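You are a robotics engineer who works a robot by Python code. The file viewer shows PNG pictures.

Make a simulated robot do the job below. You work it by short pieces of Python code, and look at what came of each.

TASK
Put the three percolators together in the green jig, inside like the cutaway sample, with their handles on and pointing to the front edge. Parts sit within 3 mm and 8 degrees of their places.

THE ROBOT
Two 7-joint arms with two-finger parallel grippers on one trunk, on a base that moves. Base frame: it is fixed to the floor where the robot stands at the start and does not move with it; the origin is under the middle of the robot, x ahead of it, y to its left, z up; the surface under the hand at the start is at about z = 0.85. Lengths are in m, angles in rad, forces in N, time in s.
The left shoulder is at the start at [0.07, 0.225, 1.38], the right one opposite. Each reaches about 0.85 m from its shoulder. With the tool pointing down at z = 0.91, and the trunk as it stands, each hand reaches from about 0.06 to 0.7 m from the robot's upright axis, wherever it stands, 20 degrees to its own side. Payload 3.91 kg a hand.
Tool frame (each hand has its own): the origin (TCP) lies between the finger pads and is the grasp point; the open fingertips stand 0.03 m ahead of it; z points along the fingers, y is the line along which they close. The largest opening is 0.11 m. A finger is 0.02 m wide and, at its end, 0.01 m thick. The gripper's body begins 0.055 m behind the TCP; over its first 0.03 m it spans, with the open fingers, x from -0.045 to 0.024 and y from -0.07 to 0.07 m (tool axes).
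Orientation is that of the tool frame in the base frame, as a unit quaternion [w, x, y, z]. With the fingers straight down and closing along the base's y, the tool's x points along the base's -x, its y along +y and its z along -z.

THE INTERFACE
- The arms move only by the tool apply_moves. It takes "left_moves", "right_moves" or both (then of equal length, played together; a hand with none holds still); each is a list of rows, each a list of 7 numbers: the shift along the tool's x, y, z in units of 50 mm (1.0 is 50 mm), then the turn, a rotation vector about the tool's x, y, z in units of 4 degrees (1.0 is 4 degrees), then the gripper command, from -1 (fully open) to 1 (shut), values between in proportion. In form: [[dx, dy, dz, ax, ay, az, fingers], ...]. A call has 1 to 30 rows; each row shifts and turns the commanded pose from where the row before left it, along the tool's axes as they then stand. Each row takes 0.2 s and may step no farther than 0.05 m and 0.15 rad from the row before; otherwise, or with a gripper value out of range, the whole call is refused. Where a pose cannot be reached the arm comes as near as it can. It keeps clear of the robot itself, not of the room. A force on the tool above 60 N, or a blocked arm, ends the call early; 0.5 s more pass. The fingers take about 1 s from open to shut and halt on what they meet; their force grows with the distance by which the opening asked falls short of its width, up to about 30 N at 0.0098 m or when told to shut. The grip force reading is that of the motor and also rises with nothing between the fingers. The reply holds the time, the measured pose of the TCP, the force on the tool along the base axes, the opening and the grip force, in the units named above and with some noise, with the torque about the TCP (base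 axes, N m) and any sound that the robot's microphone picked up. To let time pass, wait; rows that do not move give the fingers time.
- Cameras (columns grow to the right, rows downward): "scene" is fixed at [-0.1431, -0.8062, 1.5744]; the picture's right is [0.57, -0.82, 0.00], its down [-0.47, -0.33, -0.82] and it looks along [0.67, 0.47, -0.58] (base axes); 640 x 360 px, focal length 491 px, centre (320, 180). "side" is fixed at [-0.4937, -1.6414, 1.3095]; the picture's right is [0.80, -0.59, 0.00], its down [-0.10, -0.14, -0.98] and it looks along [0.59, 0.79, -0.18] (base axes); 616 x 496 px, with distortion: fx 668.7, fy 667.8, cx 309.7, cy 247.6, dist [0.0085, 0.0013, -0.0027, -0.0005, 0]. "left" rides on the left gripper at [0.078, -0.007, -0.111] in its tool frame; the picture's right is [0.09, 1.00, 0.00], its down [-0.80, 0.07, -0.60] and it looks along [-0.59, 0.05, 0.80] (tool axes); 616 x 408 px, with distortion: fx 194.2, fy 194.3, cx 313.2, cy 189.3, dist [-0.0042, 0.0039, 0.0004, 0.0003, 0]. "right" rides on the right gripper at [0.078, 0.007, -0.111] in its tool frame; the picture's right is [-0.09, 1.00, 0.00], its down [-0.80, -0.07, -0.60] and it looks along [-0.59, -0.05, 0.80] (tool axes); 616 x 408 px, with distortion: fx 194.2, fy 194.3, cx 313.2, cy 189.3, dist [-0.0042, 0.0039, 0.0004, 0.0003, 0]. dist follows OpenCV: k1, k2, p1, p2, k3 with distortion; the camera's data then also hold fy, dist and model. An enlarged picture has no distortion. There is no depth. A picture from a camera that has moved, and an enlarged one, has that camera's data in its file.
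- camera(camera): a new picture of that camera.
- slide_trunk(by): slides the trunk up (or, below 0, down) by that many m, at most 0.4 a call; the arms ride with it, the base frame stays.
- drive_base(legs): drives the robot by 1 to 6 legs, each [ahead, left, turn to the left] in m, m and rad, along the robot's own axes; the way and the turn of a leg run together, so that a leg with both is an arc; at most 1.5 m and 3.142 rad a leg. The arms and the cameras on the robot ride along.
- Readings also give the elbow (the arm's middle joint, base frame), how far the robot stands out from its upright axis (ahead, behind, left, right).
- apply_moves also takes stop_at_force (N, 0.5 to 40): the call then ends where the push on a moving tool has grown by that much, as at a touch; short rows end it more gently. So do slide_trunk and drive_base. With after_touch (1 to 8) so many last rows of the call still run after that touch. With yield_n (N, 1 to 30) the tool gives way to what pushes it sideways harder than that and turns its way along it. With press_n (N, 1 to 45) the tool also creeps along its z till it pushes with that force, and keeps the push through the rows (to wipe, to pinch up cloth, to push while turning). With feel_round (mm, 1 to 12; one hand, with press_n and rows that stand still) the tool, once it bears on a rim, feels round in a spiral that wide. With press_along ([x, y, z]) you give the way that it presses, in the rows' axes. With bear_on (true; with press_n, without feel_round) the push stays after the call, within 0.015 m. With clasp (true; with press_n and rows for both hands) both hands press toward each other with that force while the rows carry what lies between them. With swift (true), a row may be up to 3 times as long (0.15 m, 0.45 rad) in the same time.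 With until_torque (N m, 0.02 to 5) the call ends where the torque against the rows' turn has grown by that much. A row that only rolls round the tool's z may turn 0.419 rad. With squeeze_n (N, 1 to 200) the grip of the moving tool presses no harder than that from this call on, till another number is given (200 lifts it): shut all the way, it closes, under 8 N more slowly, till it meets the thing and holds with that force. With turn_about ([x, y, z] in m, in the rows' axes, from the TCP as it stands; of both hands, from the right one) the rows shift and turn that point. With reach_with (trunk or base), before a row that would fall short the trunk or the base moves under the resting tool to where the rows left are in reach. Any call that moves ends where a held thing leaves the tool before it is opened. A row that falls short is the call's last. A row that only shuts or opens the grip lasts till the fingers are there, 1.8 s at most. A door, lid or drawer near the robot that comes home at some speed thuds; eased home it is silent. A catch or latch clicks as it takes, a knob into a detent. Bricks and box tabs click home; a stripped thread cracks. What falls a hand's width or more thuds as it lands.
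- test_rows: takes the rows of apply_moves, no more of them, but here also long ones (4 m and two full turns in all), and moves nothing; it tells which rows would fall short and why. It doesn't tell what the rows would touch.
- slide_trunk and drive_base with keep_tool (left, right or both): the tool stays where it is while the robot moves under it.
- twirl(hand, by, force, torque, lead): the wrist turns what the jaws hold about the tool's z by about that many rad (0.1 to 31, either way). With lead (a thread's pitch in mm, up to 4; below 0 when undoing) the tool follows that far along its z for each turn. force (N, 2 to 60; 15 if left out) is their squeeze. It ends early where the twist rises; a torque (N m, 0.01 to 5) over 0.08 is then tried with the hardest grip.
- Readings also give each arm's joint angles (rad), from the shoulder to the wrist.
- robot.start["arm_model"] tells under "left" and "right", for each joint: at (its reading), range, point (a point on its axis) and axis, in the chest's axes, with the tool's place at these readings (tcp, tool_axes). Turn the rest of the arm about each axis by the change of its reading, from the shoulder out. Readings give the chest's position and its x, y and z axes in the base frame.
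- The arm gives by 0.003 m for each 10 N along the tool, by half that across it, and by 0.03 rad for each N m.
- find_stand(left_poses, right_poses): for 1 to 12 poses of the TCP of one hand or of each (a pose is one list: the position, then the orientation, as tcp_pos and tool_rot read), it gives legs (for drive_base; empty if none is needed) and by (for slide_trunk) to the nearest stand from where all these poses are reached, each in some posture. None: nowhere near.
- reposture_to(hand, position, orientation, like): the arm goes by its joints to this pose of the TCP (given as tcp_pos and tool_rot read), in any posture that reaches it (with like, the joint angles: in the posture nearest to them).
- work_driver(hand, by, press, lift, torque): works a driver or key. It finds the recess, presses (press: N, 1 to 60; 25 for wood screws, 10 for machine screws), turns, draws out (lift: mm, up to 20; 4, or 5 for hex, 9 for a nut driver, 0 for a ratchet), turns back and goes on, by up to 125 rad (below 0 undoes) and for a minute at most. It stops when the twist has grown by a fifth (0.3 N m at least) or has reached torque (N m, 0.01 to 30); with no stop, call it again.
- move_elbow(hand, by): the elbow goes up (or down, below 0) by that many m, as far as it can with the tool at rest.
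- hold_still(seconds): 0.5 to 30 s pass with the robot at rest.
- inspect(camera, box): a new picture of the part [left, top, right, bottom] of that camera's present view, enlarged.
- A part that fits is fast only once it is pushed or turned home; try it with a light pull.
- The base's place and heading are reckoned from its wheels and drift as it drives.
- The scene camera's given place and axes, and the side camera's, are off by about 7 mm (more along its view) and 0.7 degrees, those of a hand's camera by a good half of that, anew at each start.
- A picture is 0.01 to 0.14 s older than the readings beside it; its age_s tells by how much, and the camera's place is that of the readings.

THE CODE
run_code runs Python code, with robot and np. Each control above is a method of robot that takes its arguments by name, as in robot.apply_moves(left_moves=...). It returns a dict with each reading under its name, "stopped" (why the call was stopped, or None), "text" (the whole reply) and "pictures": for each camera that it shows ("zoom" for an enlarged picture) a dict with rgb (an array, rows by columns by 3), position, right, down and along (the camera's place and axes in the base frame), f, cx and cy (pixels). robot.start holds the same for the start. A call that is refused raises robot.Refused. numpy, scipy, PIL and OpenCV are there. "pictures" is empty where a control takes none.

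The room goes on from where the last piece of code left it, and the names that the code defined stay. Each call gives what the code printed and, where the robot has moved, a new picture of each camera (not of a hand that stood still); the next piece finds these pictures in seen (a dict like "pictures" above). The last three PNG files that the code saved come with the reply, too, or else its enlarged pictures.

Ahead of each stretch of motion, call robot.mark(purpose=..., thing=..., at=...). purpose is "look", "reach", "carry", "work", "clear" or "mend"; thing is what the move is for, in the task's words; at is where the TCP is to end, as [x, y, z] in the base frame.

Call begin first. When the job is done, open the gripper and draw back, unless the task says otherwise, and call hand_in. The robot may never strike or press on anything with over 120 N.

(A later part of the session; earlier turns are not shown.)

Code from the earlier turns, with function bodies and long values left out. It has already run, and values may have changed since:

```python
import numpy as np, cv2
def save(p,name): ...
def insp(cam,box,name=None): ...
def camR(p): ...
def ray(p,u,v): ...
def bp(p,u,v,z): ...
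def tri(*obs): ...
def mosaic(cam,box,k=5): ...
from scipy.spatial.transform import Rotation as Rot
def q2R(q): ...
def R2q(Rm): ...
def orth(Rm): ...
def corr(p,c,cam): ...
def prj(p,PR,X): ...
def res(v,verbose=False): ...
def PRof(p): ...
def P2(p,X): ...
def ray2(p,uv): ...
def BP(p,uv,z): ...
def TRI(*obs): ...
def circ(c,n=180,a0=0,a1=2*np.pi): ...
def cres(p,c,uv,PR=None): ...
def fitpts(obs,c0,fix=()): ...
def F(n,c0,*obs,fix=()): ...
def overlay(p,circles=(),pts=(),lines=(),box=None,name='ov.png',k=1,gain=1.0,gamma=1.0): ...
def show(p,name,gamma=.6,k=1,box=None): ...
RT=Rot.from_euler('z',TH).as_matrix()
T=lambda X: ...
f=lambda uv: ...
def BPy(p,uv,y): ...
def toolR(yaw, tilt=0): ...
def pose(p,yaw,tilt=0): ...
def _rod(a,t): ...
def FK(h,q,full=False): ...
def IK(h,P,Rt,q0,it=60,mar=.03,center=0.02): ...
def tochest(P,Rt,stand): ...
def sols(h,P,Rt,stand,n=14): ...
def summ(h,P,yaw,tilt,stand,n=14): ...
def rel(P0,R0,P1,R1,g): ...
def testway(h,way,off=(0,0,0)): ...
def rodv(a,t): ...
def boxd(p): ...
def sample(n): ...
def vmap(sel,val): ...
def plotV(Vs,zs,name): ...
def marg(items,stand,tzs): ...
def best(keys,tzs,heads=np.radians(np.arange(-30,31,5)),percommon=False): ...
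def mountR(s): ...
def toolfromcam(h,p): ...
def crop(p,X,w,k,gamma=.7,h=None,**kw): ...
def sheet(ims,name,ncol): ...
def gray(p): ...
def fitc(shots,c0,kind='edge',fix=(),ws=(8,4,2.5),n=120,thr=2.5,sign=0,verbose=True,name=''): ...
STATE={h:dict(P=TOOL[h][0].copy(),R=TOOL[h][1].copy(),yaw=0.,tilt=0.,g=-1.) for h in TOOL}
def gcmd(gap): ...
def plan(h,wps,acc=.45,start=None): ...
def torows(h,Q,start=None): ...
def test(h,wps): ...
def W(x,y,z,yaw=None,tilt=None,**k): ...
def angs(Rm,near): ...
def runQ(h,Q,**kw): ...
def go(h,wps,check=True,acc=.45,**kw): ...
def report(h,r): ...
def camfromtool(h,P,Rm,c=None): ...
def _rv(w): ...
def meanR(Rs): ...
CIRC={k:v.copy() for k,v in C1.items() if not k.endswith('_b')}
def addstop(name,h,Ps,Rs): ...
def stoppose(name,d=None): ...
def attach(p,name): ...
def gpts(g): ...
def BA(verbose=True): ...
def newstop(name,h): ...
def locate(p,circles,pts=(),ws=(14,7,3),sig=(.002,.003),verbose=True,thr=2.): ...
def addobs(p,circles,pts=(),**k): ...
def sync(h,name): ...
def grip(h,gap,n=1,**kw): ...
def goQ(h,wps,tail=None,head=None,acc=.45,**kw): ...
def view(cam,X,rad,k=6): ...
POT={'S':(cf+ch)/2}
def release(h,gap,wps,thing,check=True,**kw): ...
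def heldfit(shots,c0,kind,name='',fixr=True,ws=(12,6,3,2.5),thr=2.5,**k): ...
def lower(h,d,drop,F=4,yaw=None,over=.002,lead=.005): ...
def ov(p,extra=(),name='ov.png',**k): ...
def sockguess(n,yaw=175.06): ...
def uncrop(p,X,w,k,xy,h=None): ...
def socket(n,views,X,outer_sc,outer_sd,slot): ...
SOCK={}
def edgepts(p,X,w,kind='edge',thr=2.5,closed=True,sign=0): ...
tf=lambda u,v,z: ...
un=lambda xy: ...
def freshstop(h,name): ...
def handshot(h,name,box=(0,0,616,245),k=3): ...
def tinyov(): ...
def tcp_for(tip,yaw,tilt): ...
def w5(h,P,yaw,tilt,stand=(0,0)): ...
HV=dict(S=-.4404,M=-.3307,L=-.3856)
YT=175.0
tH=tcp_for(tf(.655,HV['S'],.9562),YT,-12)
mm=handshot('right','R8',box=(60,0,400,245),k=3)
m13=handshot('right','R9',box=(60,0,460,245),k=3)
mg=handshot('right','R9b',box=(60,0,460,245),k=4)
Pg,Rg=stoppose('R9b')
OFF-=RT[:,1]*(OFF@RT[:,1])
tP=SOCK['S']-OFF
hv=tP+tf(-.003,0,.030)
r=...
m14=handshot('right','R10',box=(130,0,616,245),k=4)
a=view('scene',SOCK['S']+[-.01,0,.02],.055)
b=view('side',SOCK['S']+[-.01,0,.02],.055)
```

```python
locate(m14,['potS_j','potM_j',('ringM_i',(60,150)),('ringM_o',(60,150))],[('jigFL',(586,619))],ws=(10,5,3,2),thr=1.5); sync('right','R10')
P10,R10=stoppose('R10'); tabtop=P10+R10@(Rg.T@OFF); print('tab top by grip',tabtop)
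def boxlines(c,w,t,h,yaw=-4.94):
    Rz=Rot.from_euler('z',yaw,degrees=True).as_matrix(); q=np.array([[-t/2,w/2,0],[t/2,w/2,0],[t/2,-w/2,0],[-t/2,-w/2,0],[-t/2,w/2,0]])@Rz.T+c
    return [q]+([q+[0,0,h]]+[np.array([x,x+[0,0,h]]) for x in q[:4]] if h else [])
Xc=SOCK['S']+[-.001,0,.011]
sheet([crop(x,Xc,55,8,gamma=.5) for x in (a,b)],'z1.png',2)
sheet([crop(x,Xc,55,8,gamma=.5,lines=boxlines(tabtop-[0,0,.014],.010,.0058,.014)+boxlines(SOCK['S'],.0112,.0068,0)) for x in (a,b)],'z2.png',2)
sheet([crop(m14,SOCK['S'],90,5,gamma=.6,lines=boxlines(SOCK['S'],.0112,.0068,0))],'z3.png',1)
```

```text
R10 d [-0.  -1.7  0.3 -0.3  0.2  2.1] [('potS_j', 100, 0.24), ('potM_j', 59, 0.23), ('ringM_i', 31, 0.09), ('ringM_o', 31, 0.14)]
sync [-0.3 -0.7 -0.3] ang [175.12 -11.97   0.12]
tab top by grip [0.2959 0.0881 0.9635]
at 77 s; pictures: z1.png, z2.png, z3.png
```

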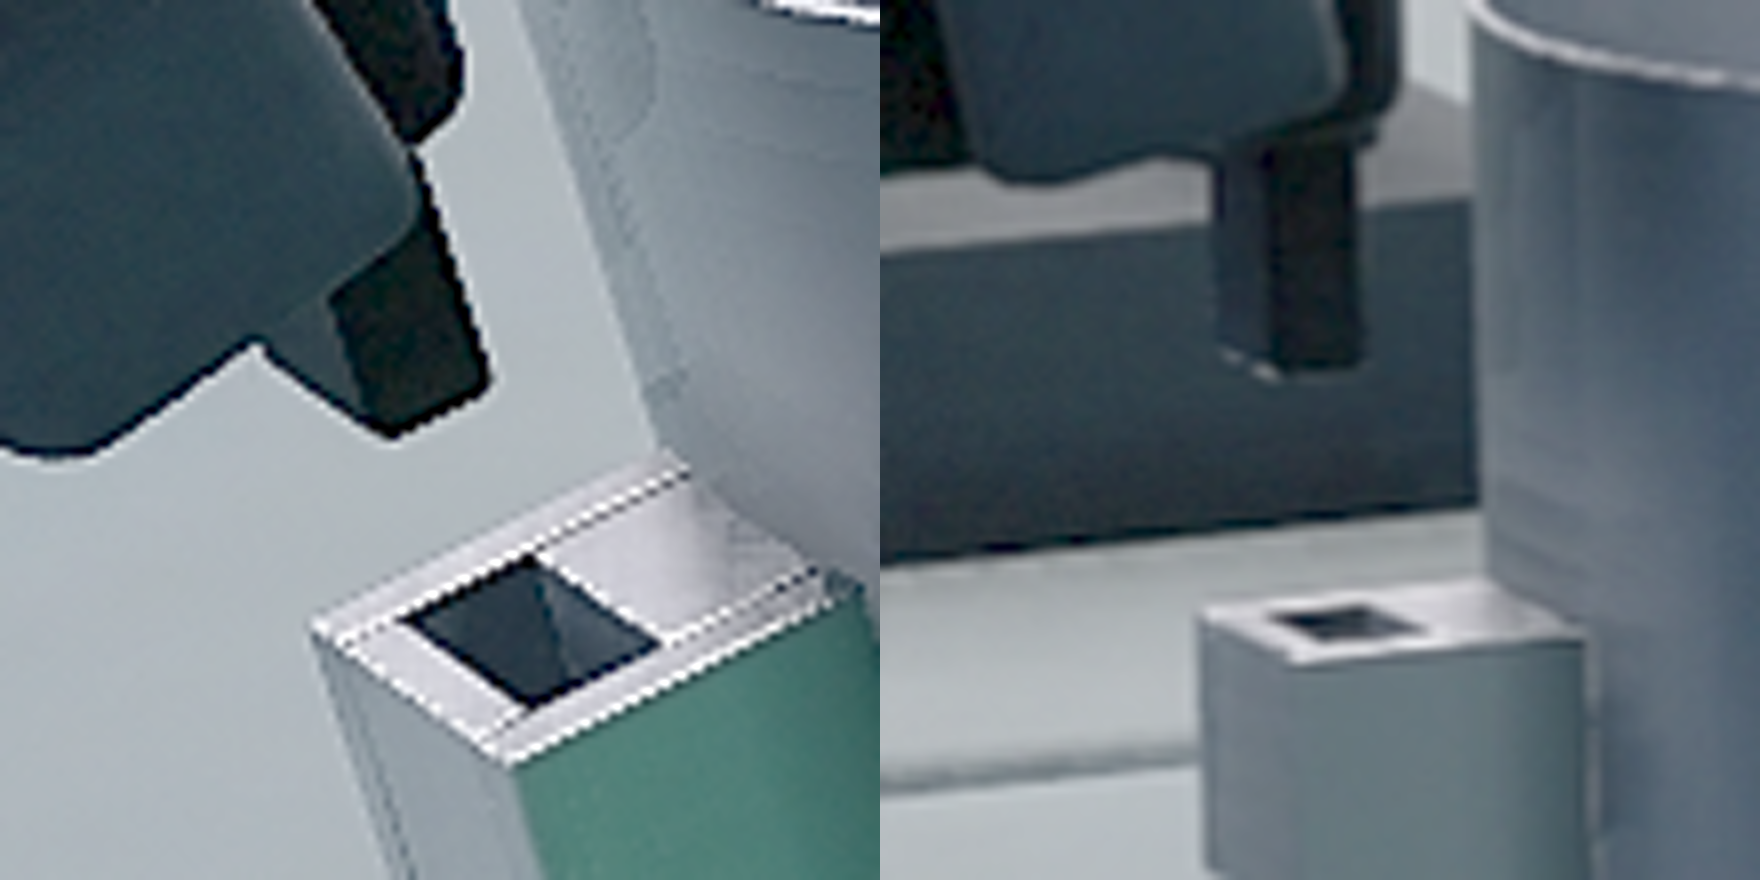

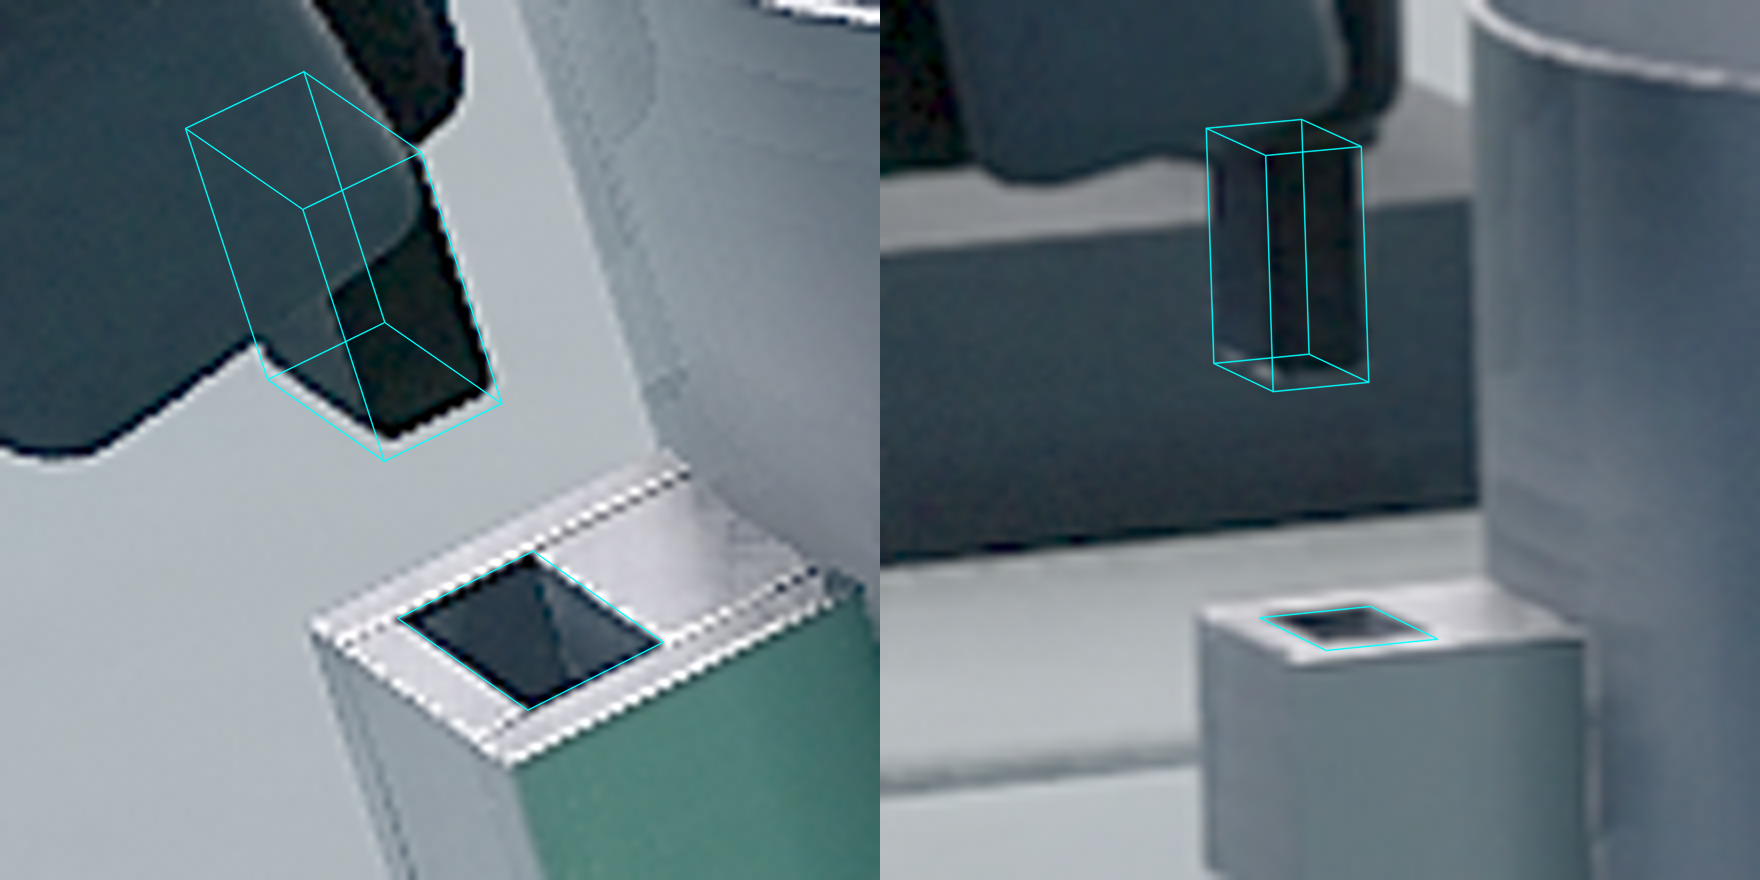

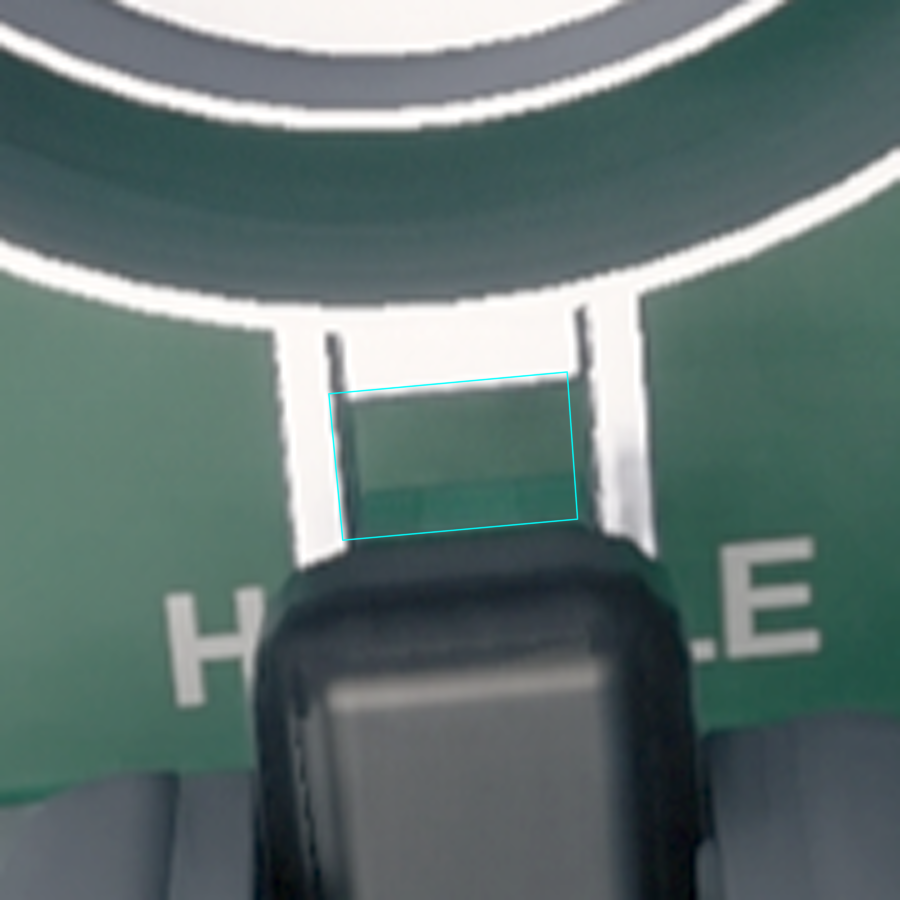

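```python
SOCK['S']=SOCK['S']+[0,-.0002,0]; TREL=R10.T@(tabtop-P10); TL=.013
d=SOCK['S']-tabtop; P0=STATE['right']['P'].copy()
r=goQ('right',[dict(p=P0+[d[0],d[1],-.005],v=.03,r=.003),dict(p=P0+d+[0,0,TL+.003],v=.03)])
def tabcheck(n,name,marks,tw,pts=()):
    global tabtop,m15,a,b
    m15=handshot('right',name,box=(180,0,616,200),k=4); locate(m15,marks,pts,ws=(10,5,3,2),thr=1.5); sync('right',name)
    P,Rm=stoppose(name); tabtop=P+Rm@TREL; print('tab-slot mm (u,v,z)',np.round(T(tabtop-SOCK[n])*1e3-[0,0,TL*1e3],2))
    a=view('scene',SOCK[n],.025); b=view('side',SOCK[n],.025); Xc=SOCK[n]+[0,0,.005]
    sheet([crop(x,Xc,45,7,gamma=.5,lines=boxlines(tabtop-[0,0,TL],tw,.0052,TL)+boxlines(SOCK[n],tw+.0018,.0068,0)) for x in (a,b)]+[crop(m15,SOCK[n],90,3.5,gamma=.6,lines=boxlines(SOCK[n],tw+.0018,.0068,0))],'z1.png',3)
tabcheck('S','R11',['potS_j','potM_j',('ringM_i',(60,150)),('ringM_o',(60,150))],.0096)
```

```text
rows 3
t=78.4 right stop: None | at [0.282  0.0917 0.9824] err mm [ 0.6  1.6 -1.5] read-err [ 0.3  0.2 -1.5] ang [175.04 -12.09   0.27] F [-0.3, 0.3, -0.9] gap 0.0163 grip 30.0
   q [1.567, -0.29, -2.061, 1.789, -1.211, -0.283, 0.593] elbow [0.3498, -0.1209, 1.3783] chest z 1.3864
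R11 d [ 0.1 -1.1  0.1 -0.3  0.5  1.4] [('potS_j', 98, 0.19), ('potM_j', 51, 0.21), ('ringM_i', 31, 0.11), ('ringM_o', 31, 0.13)]
sync [ 0.6 -0.2 -1.4] ang [175.11 -11.98   0.13]
tab-slot mm (u,v,z) [ 0.59 -0.11  1.57]
at 78 s; pictures: scene, right, side, z1.png
```

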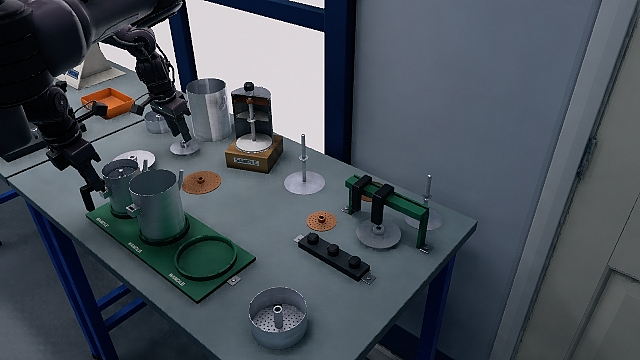

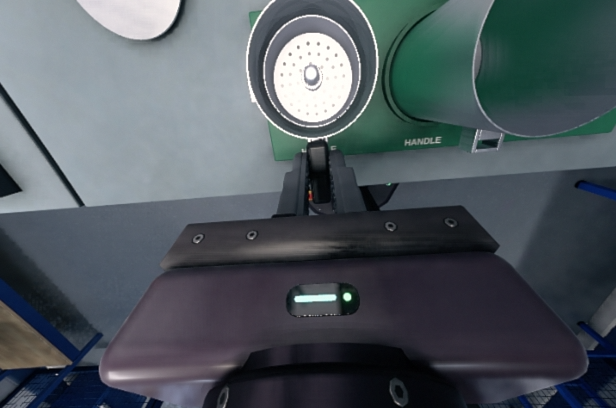

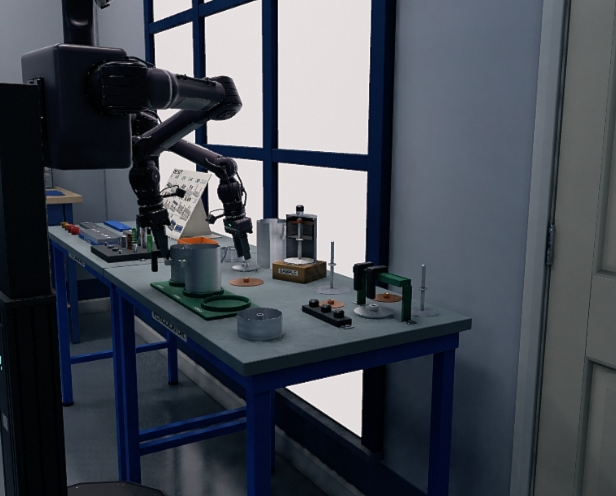

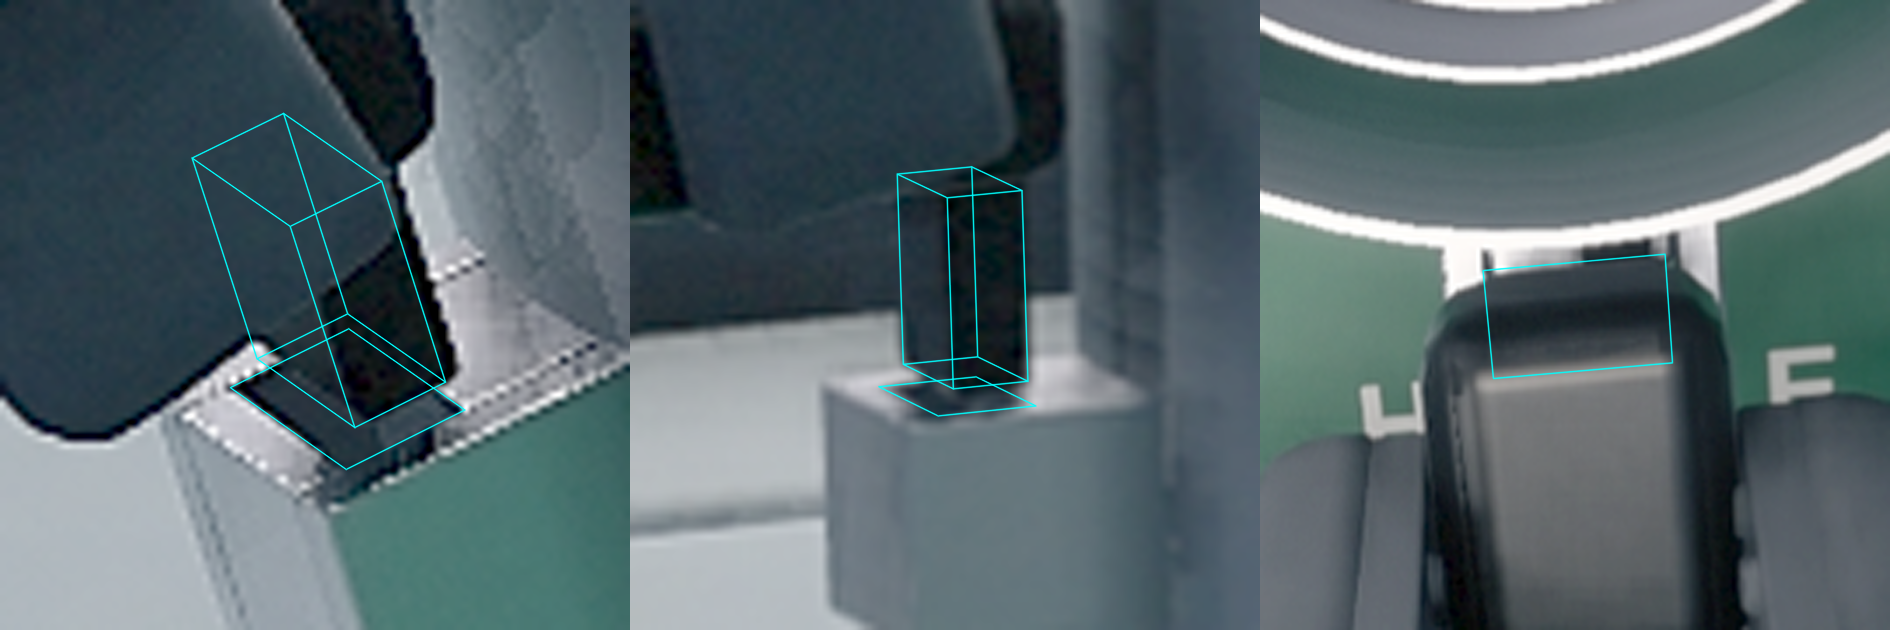

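```python
r=lower('right',tf(-.0009,0,0),TL+.0016,F=5,over=.003,lead=.0007)
tabcheck('S','R12',['potS_j','potM_j',('ringM_i',(60,150)),('ringM_o',(60,150))],.0096)
```

```text
shift mm [-0.9  0.1  0. ] drop 14.6
rows 4
t=79.3 right stop: stopped in row 2 (right hand): the force on the tool changed by as much as was asked; the commanded pose now lies on the row's line, as far along as the tool got | at [0.2832 0.0905 0.9811] err mm [ 2.1  0.5 16.3] read-err [ 1.5  0.9 16.1] ang [175.15 -11.94   0.24] F [-0.2, 0.5, -0.3] gap 0.0163 grip 30.6
   q [1.567, -0.286, -2.061, 1.789, -1.211, -0.284, 0.592] elbow [0.3545, -0.121, 1.3752] chest z 1.3863
    ["stopped in row 2 (right hand): the force on the tool changed by as much as was asked; the commanded pose now lies on the row's line, as far along as the tool got"]
R12 d [-0.8 -1.3  0.9 -1.6  0.2  4.4] [('potS_j', 98, 0.1), ('potM_j', 52, 0.2), ('ringM_i', 31, 0.13), ('ringM_o', 31, 0.2)]
sync [-1.1 -1.1  0.8] ang [175.32 -11.92   0.19]
tab-slot mm (u,v,z) [ 0.73 -0.61  1.02]
at 79 s; pictures: scene, side, z1.png
```

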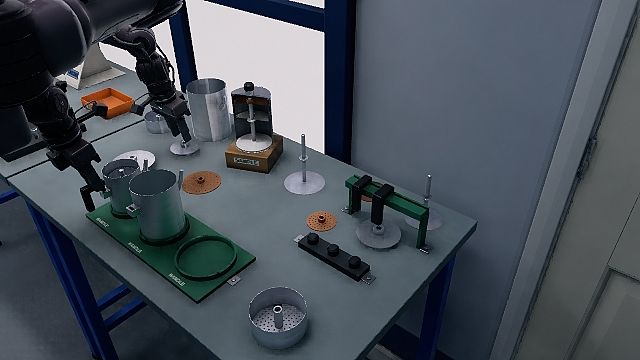

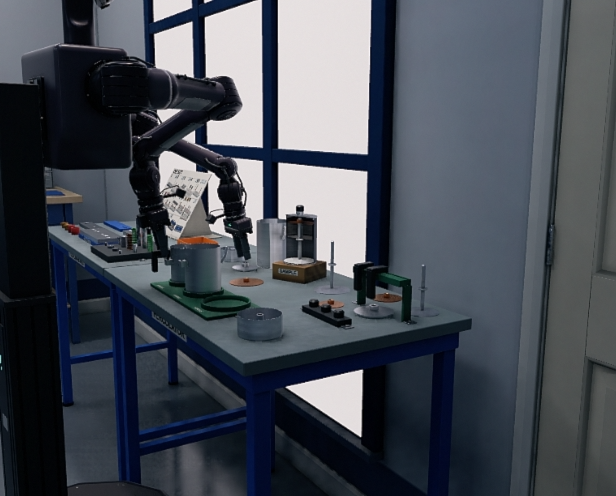

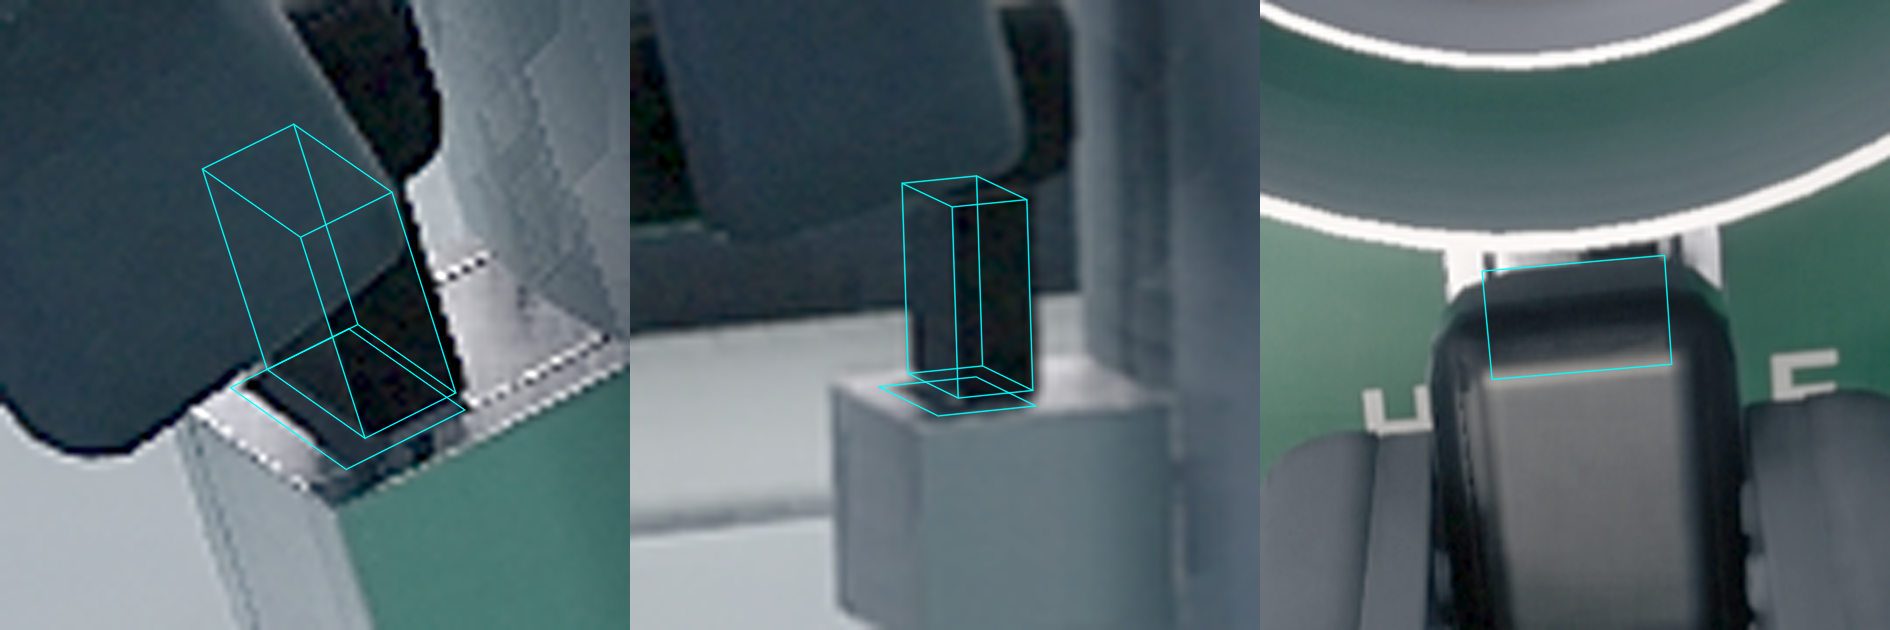

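```python
def lower(h,d,drop,F=4,yaw=None,over=.002,lead=.005,settle=0,v=.024):
    s=STATE[h]; P0=s['P'].copy(); d=np.r_[d[:2],0]; y=s['yaw'] if yaw is None else yaw
    n1=max(1,int(np.ceil(np.hypot(np.linalg.norm(d),lead)/(v*.2)))); pts=[P0+(d-[0,0,lead])*(i+1)/n1 for i in range(n1)]; pts+=[pts[-1]]*settle
    rest=drop+over-lead; n2=max(1,int(np.ceil(rest/(v*.2)))); pts+=[pts[-1]-[0,0,rest*(i+1)/n2] for i in range(n2)]
    print('shift mm',np.round(d*1e3,1),'drop',round(drop*1e3,1),'rows',len(pts))
    return runQ(h,np.array([np.r_[p,y,s['tilt'],s['g']] for p in pts]),stop_at_force=F)
robot.mark(purpose='mend',thing='small percolator handle',at=list(map(float,tP)))
SOCK['S']=SOCK['S']+[.00046,-.0002,0]; TL=.014
r=lower('right',tf(-.0011,.0001,0),TL,F=5,over=.003,lead=-.0008,settle=1)
tabcheck('S','R13',['potM_j',('ringM_i',(60,150)),('ringM_o',(60,150))],.0096)
```

```text
shift mm [-1.1  0.2  0. ] drop 14.0 rows 6
t=81.3 right stop: stopped in row 6 (right hand): the force on the tool changed by as much as was asked; the commanded pose now lies on the row's line, as far along as the tool got | at [0.2807 0.0913 0.9689] err mm [-0.3  1.8  3.9] read-err [-1.1  1.5  1.7] ang [174.95 -11.97   0.29] F [0.2, -1.8, -0.2] gap 0.0163 grip 29.7
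   q [1.522, -0.297, -2.08, 1.754, -1.21, -0.311, 0.576] elbow [0.3538, -0.1218, 1.3611] chest z 1.3859
    ['heard: snap', "stopped in row 6 (right hand): the force on the tool changed by as much as was asked; the commanded pose now lies on the row's line, as far along as the tool got"]
R13 d [ 0.4 -0.8  0.4 -2.4  0.9  0. ] [('potM_j', 42, 0.18), ('ringM_i', 31, 0.06), ('ringM_o', 31, 0.06)]
sync [-0.  -0.9 -0.7] ang [174.92 -11.97   0.32]
tab-slot mm (u,v,z) [ -1.24   0.26 -13.77]
at 81 s; pictures: scene, right, side, z1.png
```

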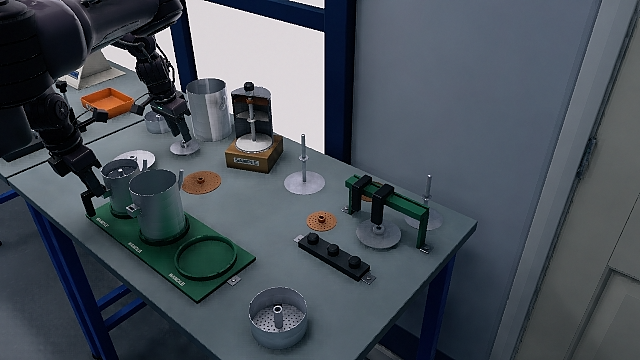

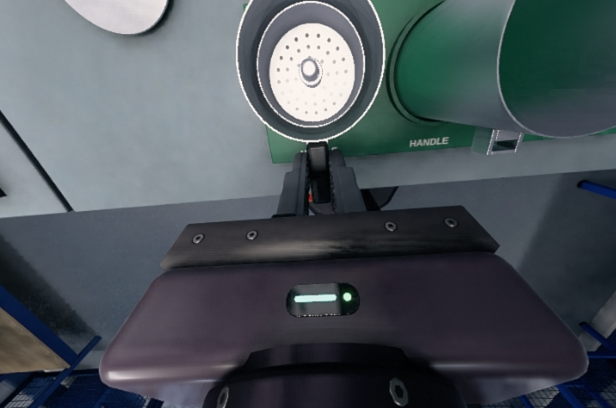

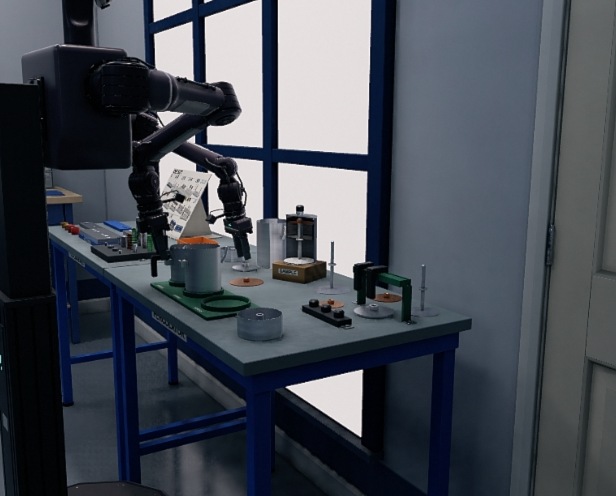

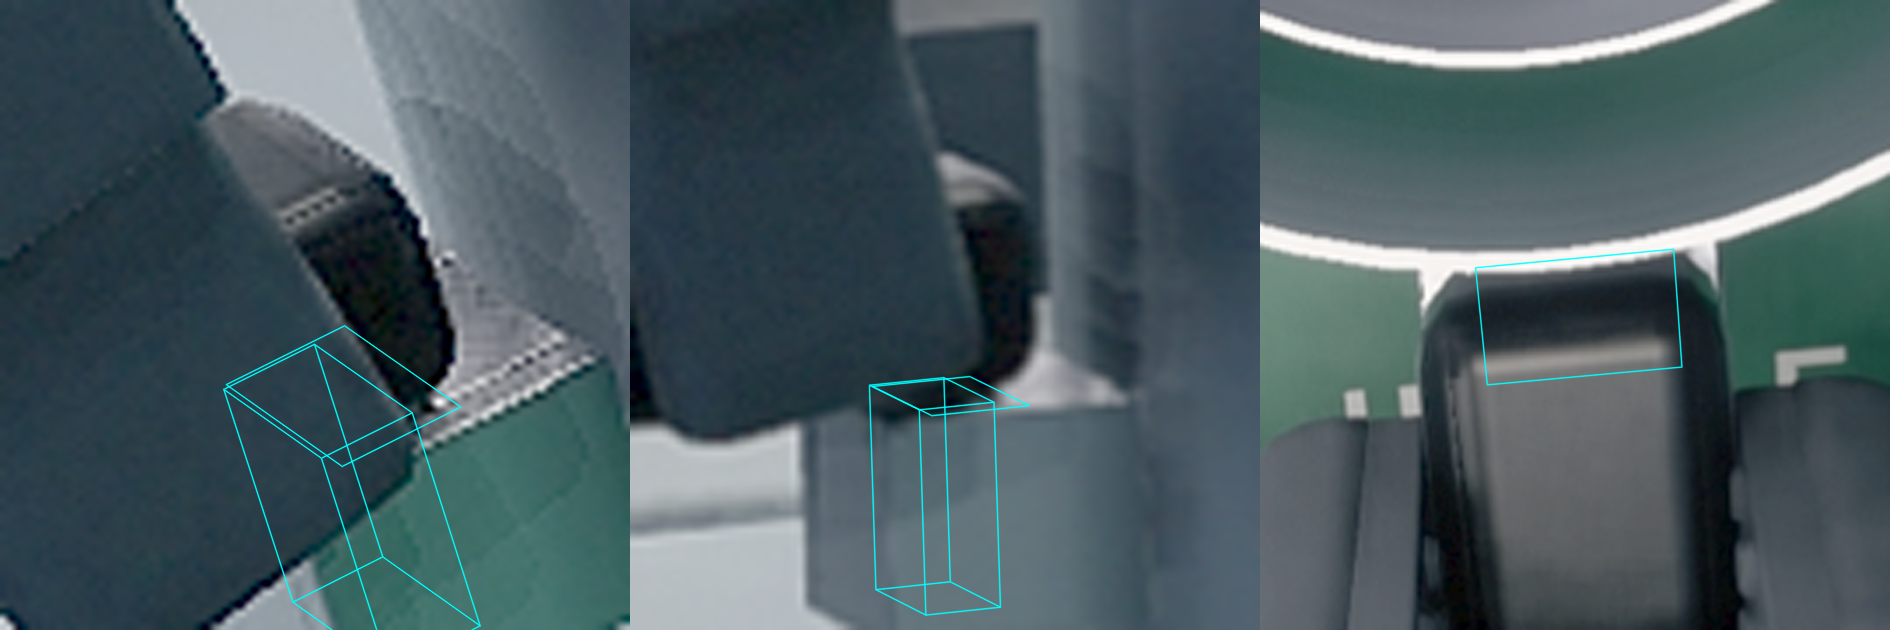

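```python
tH=tcp_for(tf(.655,HV['M'],.9562),YT,-12); P=STATE['right']['P']
r=release('right',.03,[W(P[0]-.004,P[1],1.05,r=.035,v=.13),W(.42,-.14,1.06,r=.08),W(tH[0],tH[1],1.045,gap=.034,r=.03),W(tH[0],tH[1],tH[2]+.022,v=.1)],'small percolator handle')
def potcheck(ns,k=1.6):
    X=np.mean([POT[n][:3] for n in ns],0)+[-.02,0,-.02]; rad=.09+.05*(len(ns)-1)
    a=view('scene',X,rad,5); b=view('side',X,rad,5); cs=[]
    for n in ns:
        c,_=fitc([a,b],POT[n],'ridge',fix=(3,),ws=(6,3,2),name='pot'+n,thr=1.5); print('   moved mm',np.round((c-POT[n])[:3]*1e3,1),'off ring',np.round((c-CIRC['ring%s_i'%n])[:2]*1e3,1)); cs.append(c)
    sheet([overlay(x,cs,name=None,gamma=.6,k=k) for x in (a,b)],'z2.png',2); return cs,a,b
cs,a,b=potcheck('SM',1.2)
mm=handshot('right','R14',box=(60,0,500,245),k=3); locate(mm,['stemM','spreadM','stemL'],ws=(10,5,3,2),sig=(.003,.003)); sync('right','R14')
def htop(n,w): return [[tf(.669,HV[n]+w,.9672),tf(.669,HV[n]-w,.9672),tf(.624,HV[n]-w,.9672),tf(.624,HV[n]+w,.9672),tf(.669,HV[n]+w,.9672)]]
ov(mm,gamma=.6,lines=htop('M',.007),box=[500,250,1100,650]);
```

```text
rows 20
t=87.1 right stop: None | at [ 0.6192 -0.3857  1.0082] err mm [2.  0.7 0.7] read-err [3.2 0.4 0.6] ang [175.18 -12.18  -0.04] F [0.2, -0.4, 0.4] gap 0.0341 grip 0.0
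   q [1.656, 0.761, -2.19, 1.131, -0.885, 0.178, -1.018] elbow [0.2993, -0.4203, 1.3929] chest z 1.383
potS [0.3495 0.0831 0.9687 0.0396] D=79.1 scene 109/111 0.43|side 64/71 0.62
   moved mm [ 0.1 -0.3  0.2] off ring [-0.8 -0.3]
potM [ 0.3394 -0.0454  0.9885  0.0475] D=95.1 scene 105/111 0.30|side 112/116 0.40
   moved mm [0.  0.1 0. ] off ring [0.4 0.4]
R14 d [-0.9 -0.4  0.4  1.1  0.3  1.9] [('stemM', 96, 0.09), ('spreadM', 120, 0.13), ('stemL', 115, 0.16)]
sync [1.7 0.2 1.1] ang [175.19 -12.06  -0.1 ]
at 87 s; pictures: scene, right, side, z2.png, ov.png
```

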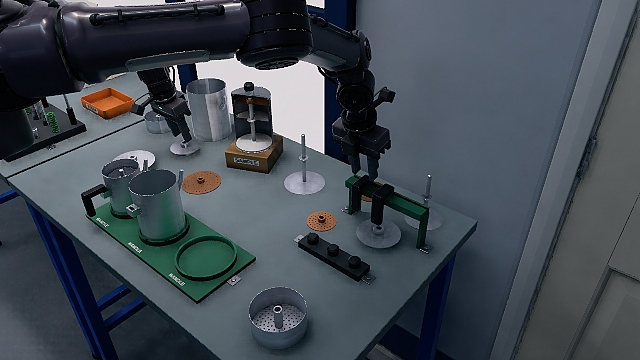

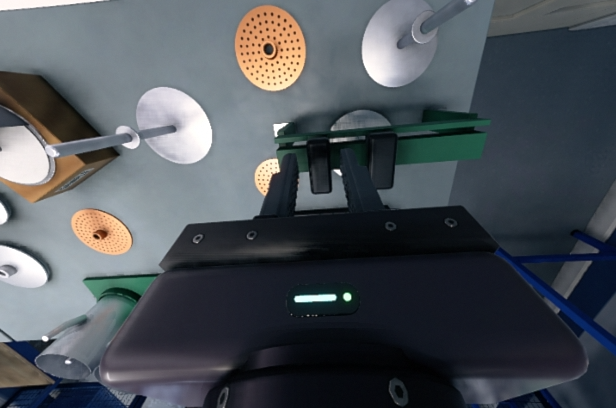

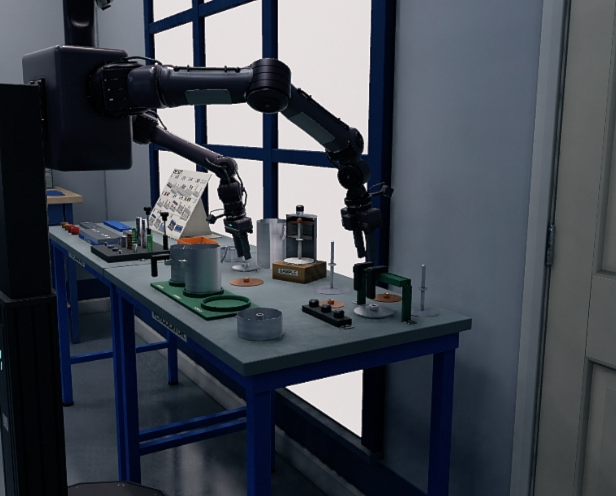

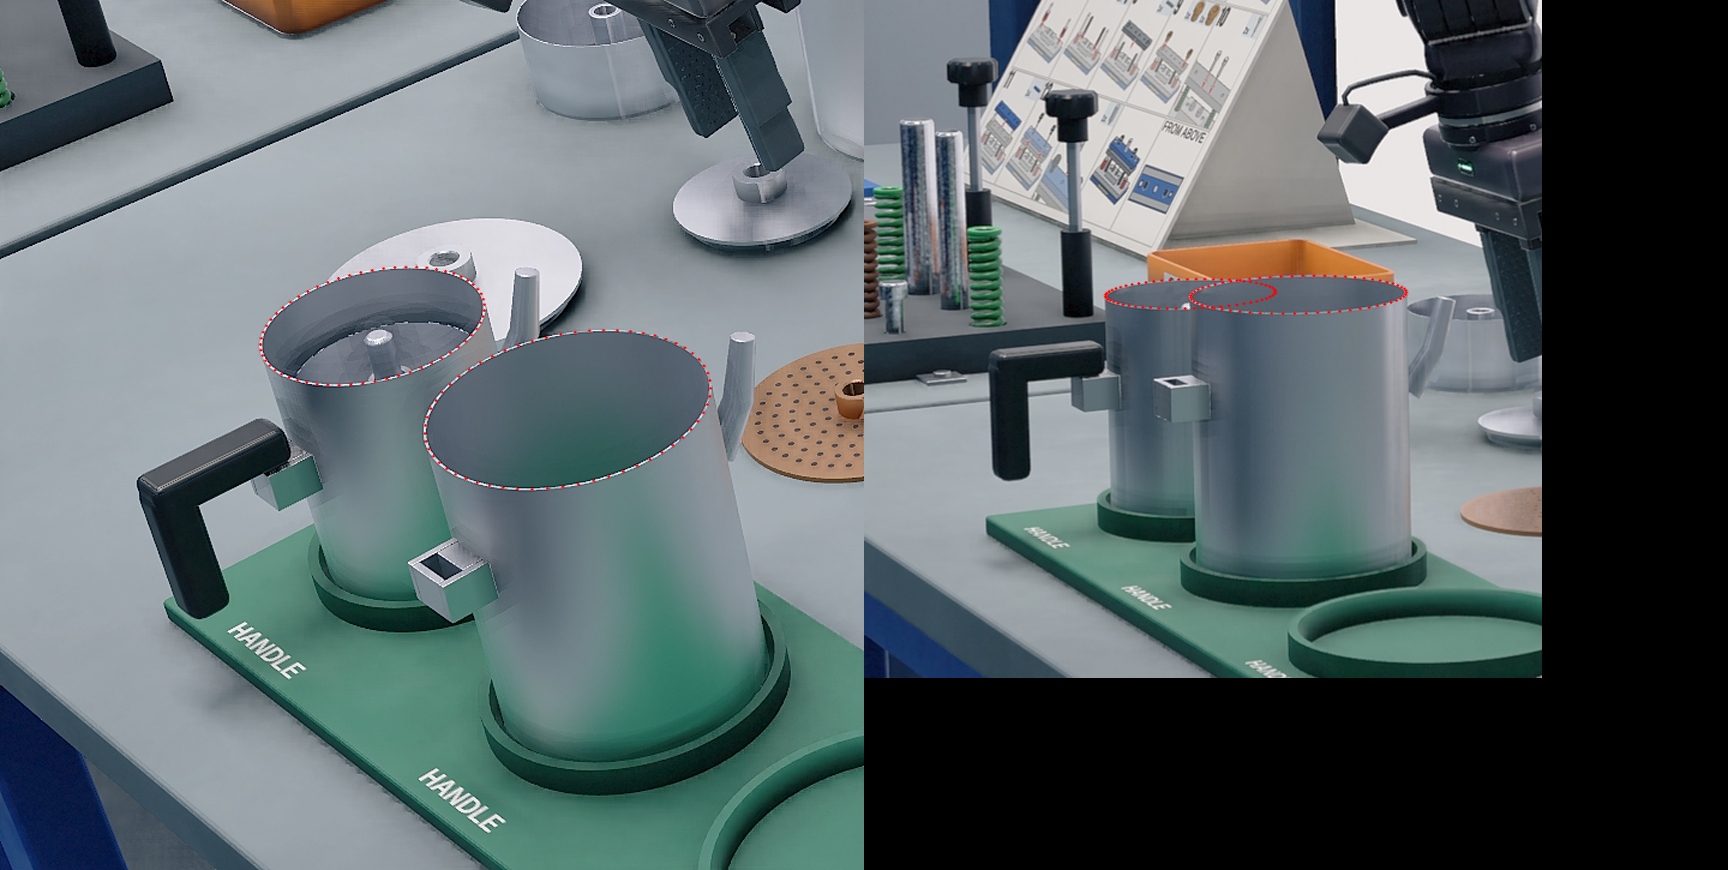

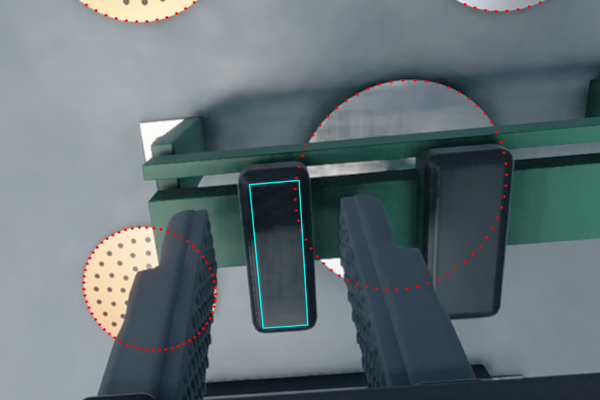

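```python
POT['S'][:]=cs[0]
robot.mark(purpose='reach',thing='medium percolator handle',at=list(map(float,tH)))
r=goQ('right',[W(tH[0],tH[1],tH[2]+.012,v=.04,r=.004),W(*tH,v=.04,gap=.031)],tail='shut')
assert .016<r['right_finger_gap']<.024
mg=handshot('right','R15',box=(60,0,500,245),k=3); locate(mg,['stemM','spreadM','stemL'],ws=(8,4,2)); sync('right','R15')
Pg,Rg=stoppose('R15')
OFF=tf(.6668,HV['M'],.952)-Pg; OFF-=RT[:,1]*(OFF@RT[:,1]); TREL=Rg.T@OFF; SOCK['M']=SOCK['M']+[0,.0001,0]
tP=SOCK['M']-OFF; hv=tP+tf(-.001,0,TL+.006); print(tP,hv)
robot.mark(purpose='carry',thing='medium percolator handle',at=list(map(float,tP)))
r=go('right',[W(Pg[0],Pg[1],Pg[2]+.055,v=.09,r=.025),W(.48,-.28,1.06,r=.08),W(hv[0]-.012,hv[1]-.09,1.06,r=.05),W(hv[0]-.008,hv[1],1.05,r=.03),W(*hv,v=.07)])
tabcheck('M','R16',['potM_j',('ringL_i',(100,200)),('ringL_o',(100,200))],.0134)
ov(m15,gamma=.6);
```

```text
rows 4
t=88.5 right stop: None | at [ 0.618  -0.3853  0.9859] err mm [0.8 1.2 0.3] read-err [ 0.3  1.3 -1.3] ang [175.23 -11.93   0.08] F [-2.0, -1.3, 3.1] gap 0.0202 grip 30.0
   q [1.6, 0.737, -2.19, 1.089, -0.848, 0.176, -1.019] elbow [0.3024, -0.4149, 1.3764] chest z 1.3837
R15 d [-0.3 -1.   1.  -0.3  1.   0.7] [('stemM', 79, 0.08), ('spreadM', 98, 0.11), ('stemL', 116, 0.15)]
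sync [0.2 0.2 0.5] ang [175.18 -11.9    0.03]
[ 0.263  -0.0386  0.9882] [ 0.262  -0.0386  1.0082]
Traceback (most recent call last):
  File "code58", line 11, in <module>
    r=go('right',[W(Pg[0],Pg[1],Pg[2]+.055,v=.09,r=.025),W(.48,-.28,1.06,r=.08),W(hv[0]-.012,hv[1]-.09,1.06,r=.05),W(hv[0]-.008,hv[1],1.05,r=.03),W(*hv,v=.07)])
  File "code24", line 76, in go
    if 'would fall short' in t_['text'] and 'row' in t_['text'].split('would fall short')[1][:8]: raise RuntimeError(t_['text'])
                                                                                                  ^^^^^^^^^^^^^^^^^^^^^^^^^^^^^^
RuntimeError: right hand would fall short: row 13 (row 13: joint 4, 5 at its end (1 is at the shoulder); short by 0.01 m and 0.0 rad; another posture of the arm reaches the last pose; with reach_with the robot looks for a place from which the rows are in reach)
at 89 s; pictures: scene, right, side, 425_zoom.png, 426_zoom.png, 427_zoom.png
```

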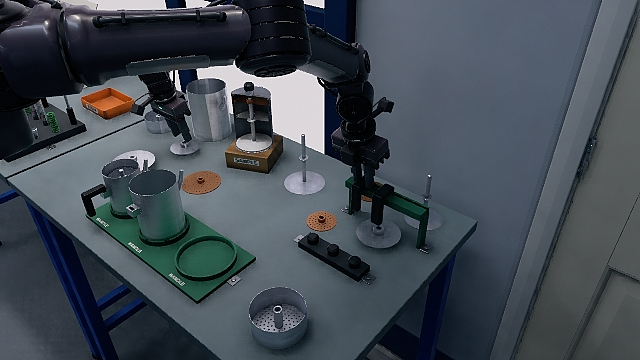

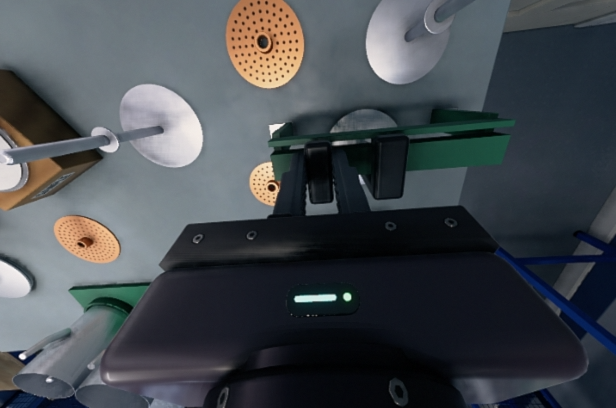

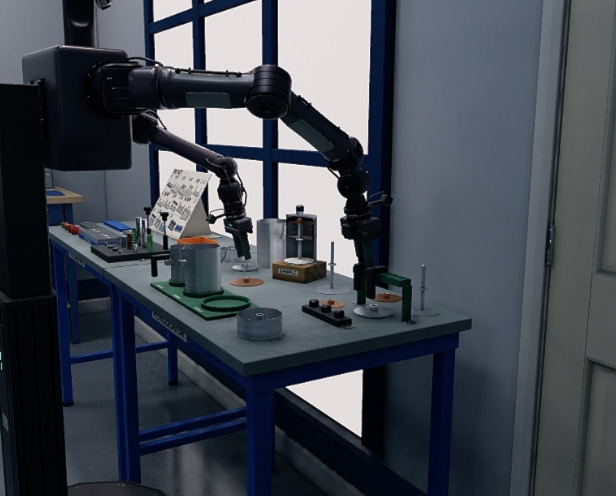

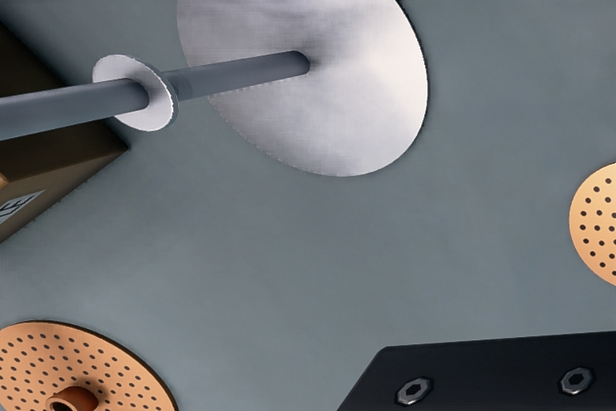

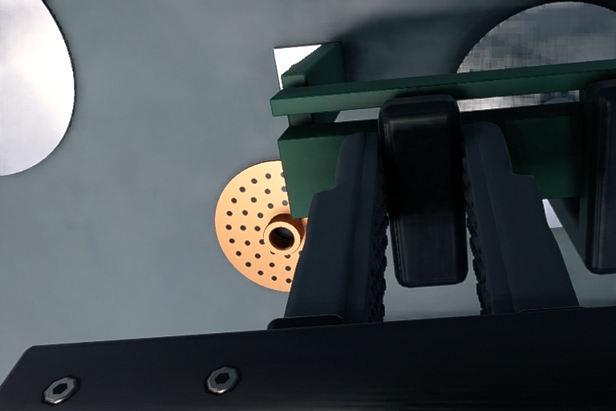

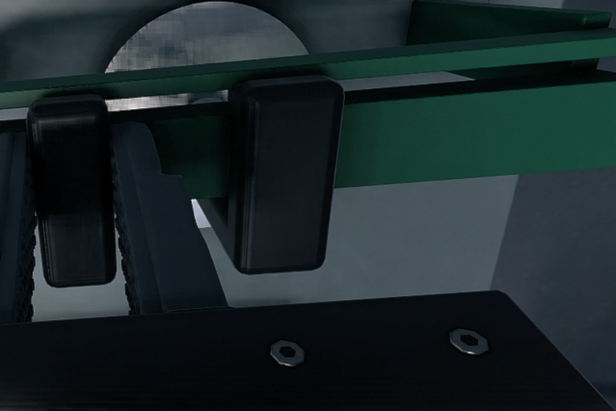

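```python
r=go('right',[W(Pg[0],Pg[1],Pg[2]+.055,v=.09,r=.025),W(.45,-.17,1.10,r=.09),W(hv[0]-.005,hv[1],1.10,r=.03),W(*hv,v=.08)])
tabcheck('M','R16',['potM_j',('ringL_i',(100,200)),('ringL_o',(100,200))],.0134)
ov(m15,gamma=.6);
```

```text
rows 20
t=93.7 right stop: None | at [ 0.2614 -0.0375  1.0064] err mm [-0.6  1.1 -1.8] read-err [-0.6  1.6 -2.9] ang [175.28 -11.87   0.03] F [-0.1, -0.2, -0.3] gap 0.0202 grip 29.7
   q [1.691, 0.026, -2.161, 2.25, -1.159, -0.426, 0.675] elbow [0.3697, -0.2137, 1.4145] chest z 1.3882
R16 d [ 0.3 -0.9  0.8  0.3 -0.1 -0.3] [('potM_j', 80, 0.09), ('ringL_i', 33, 0.06), ('ringL_o', 33, 0.09)]
sync [-0.3  0.4 -1.6] ang [175.14 -11.94  -0.06]
tab-slot mm (u,v,z) [-1.34  0.44  4.43]
at 94 s; pictures: scene, right, side, z1.png, ov.png
```

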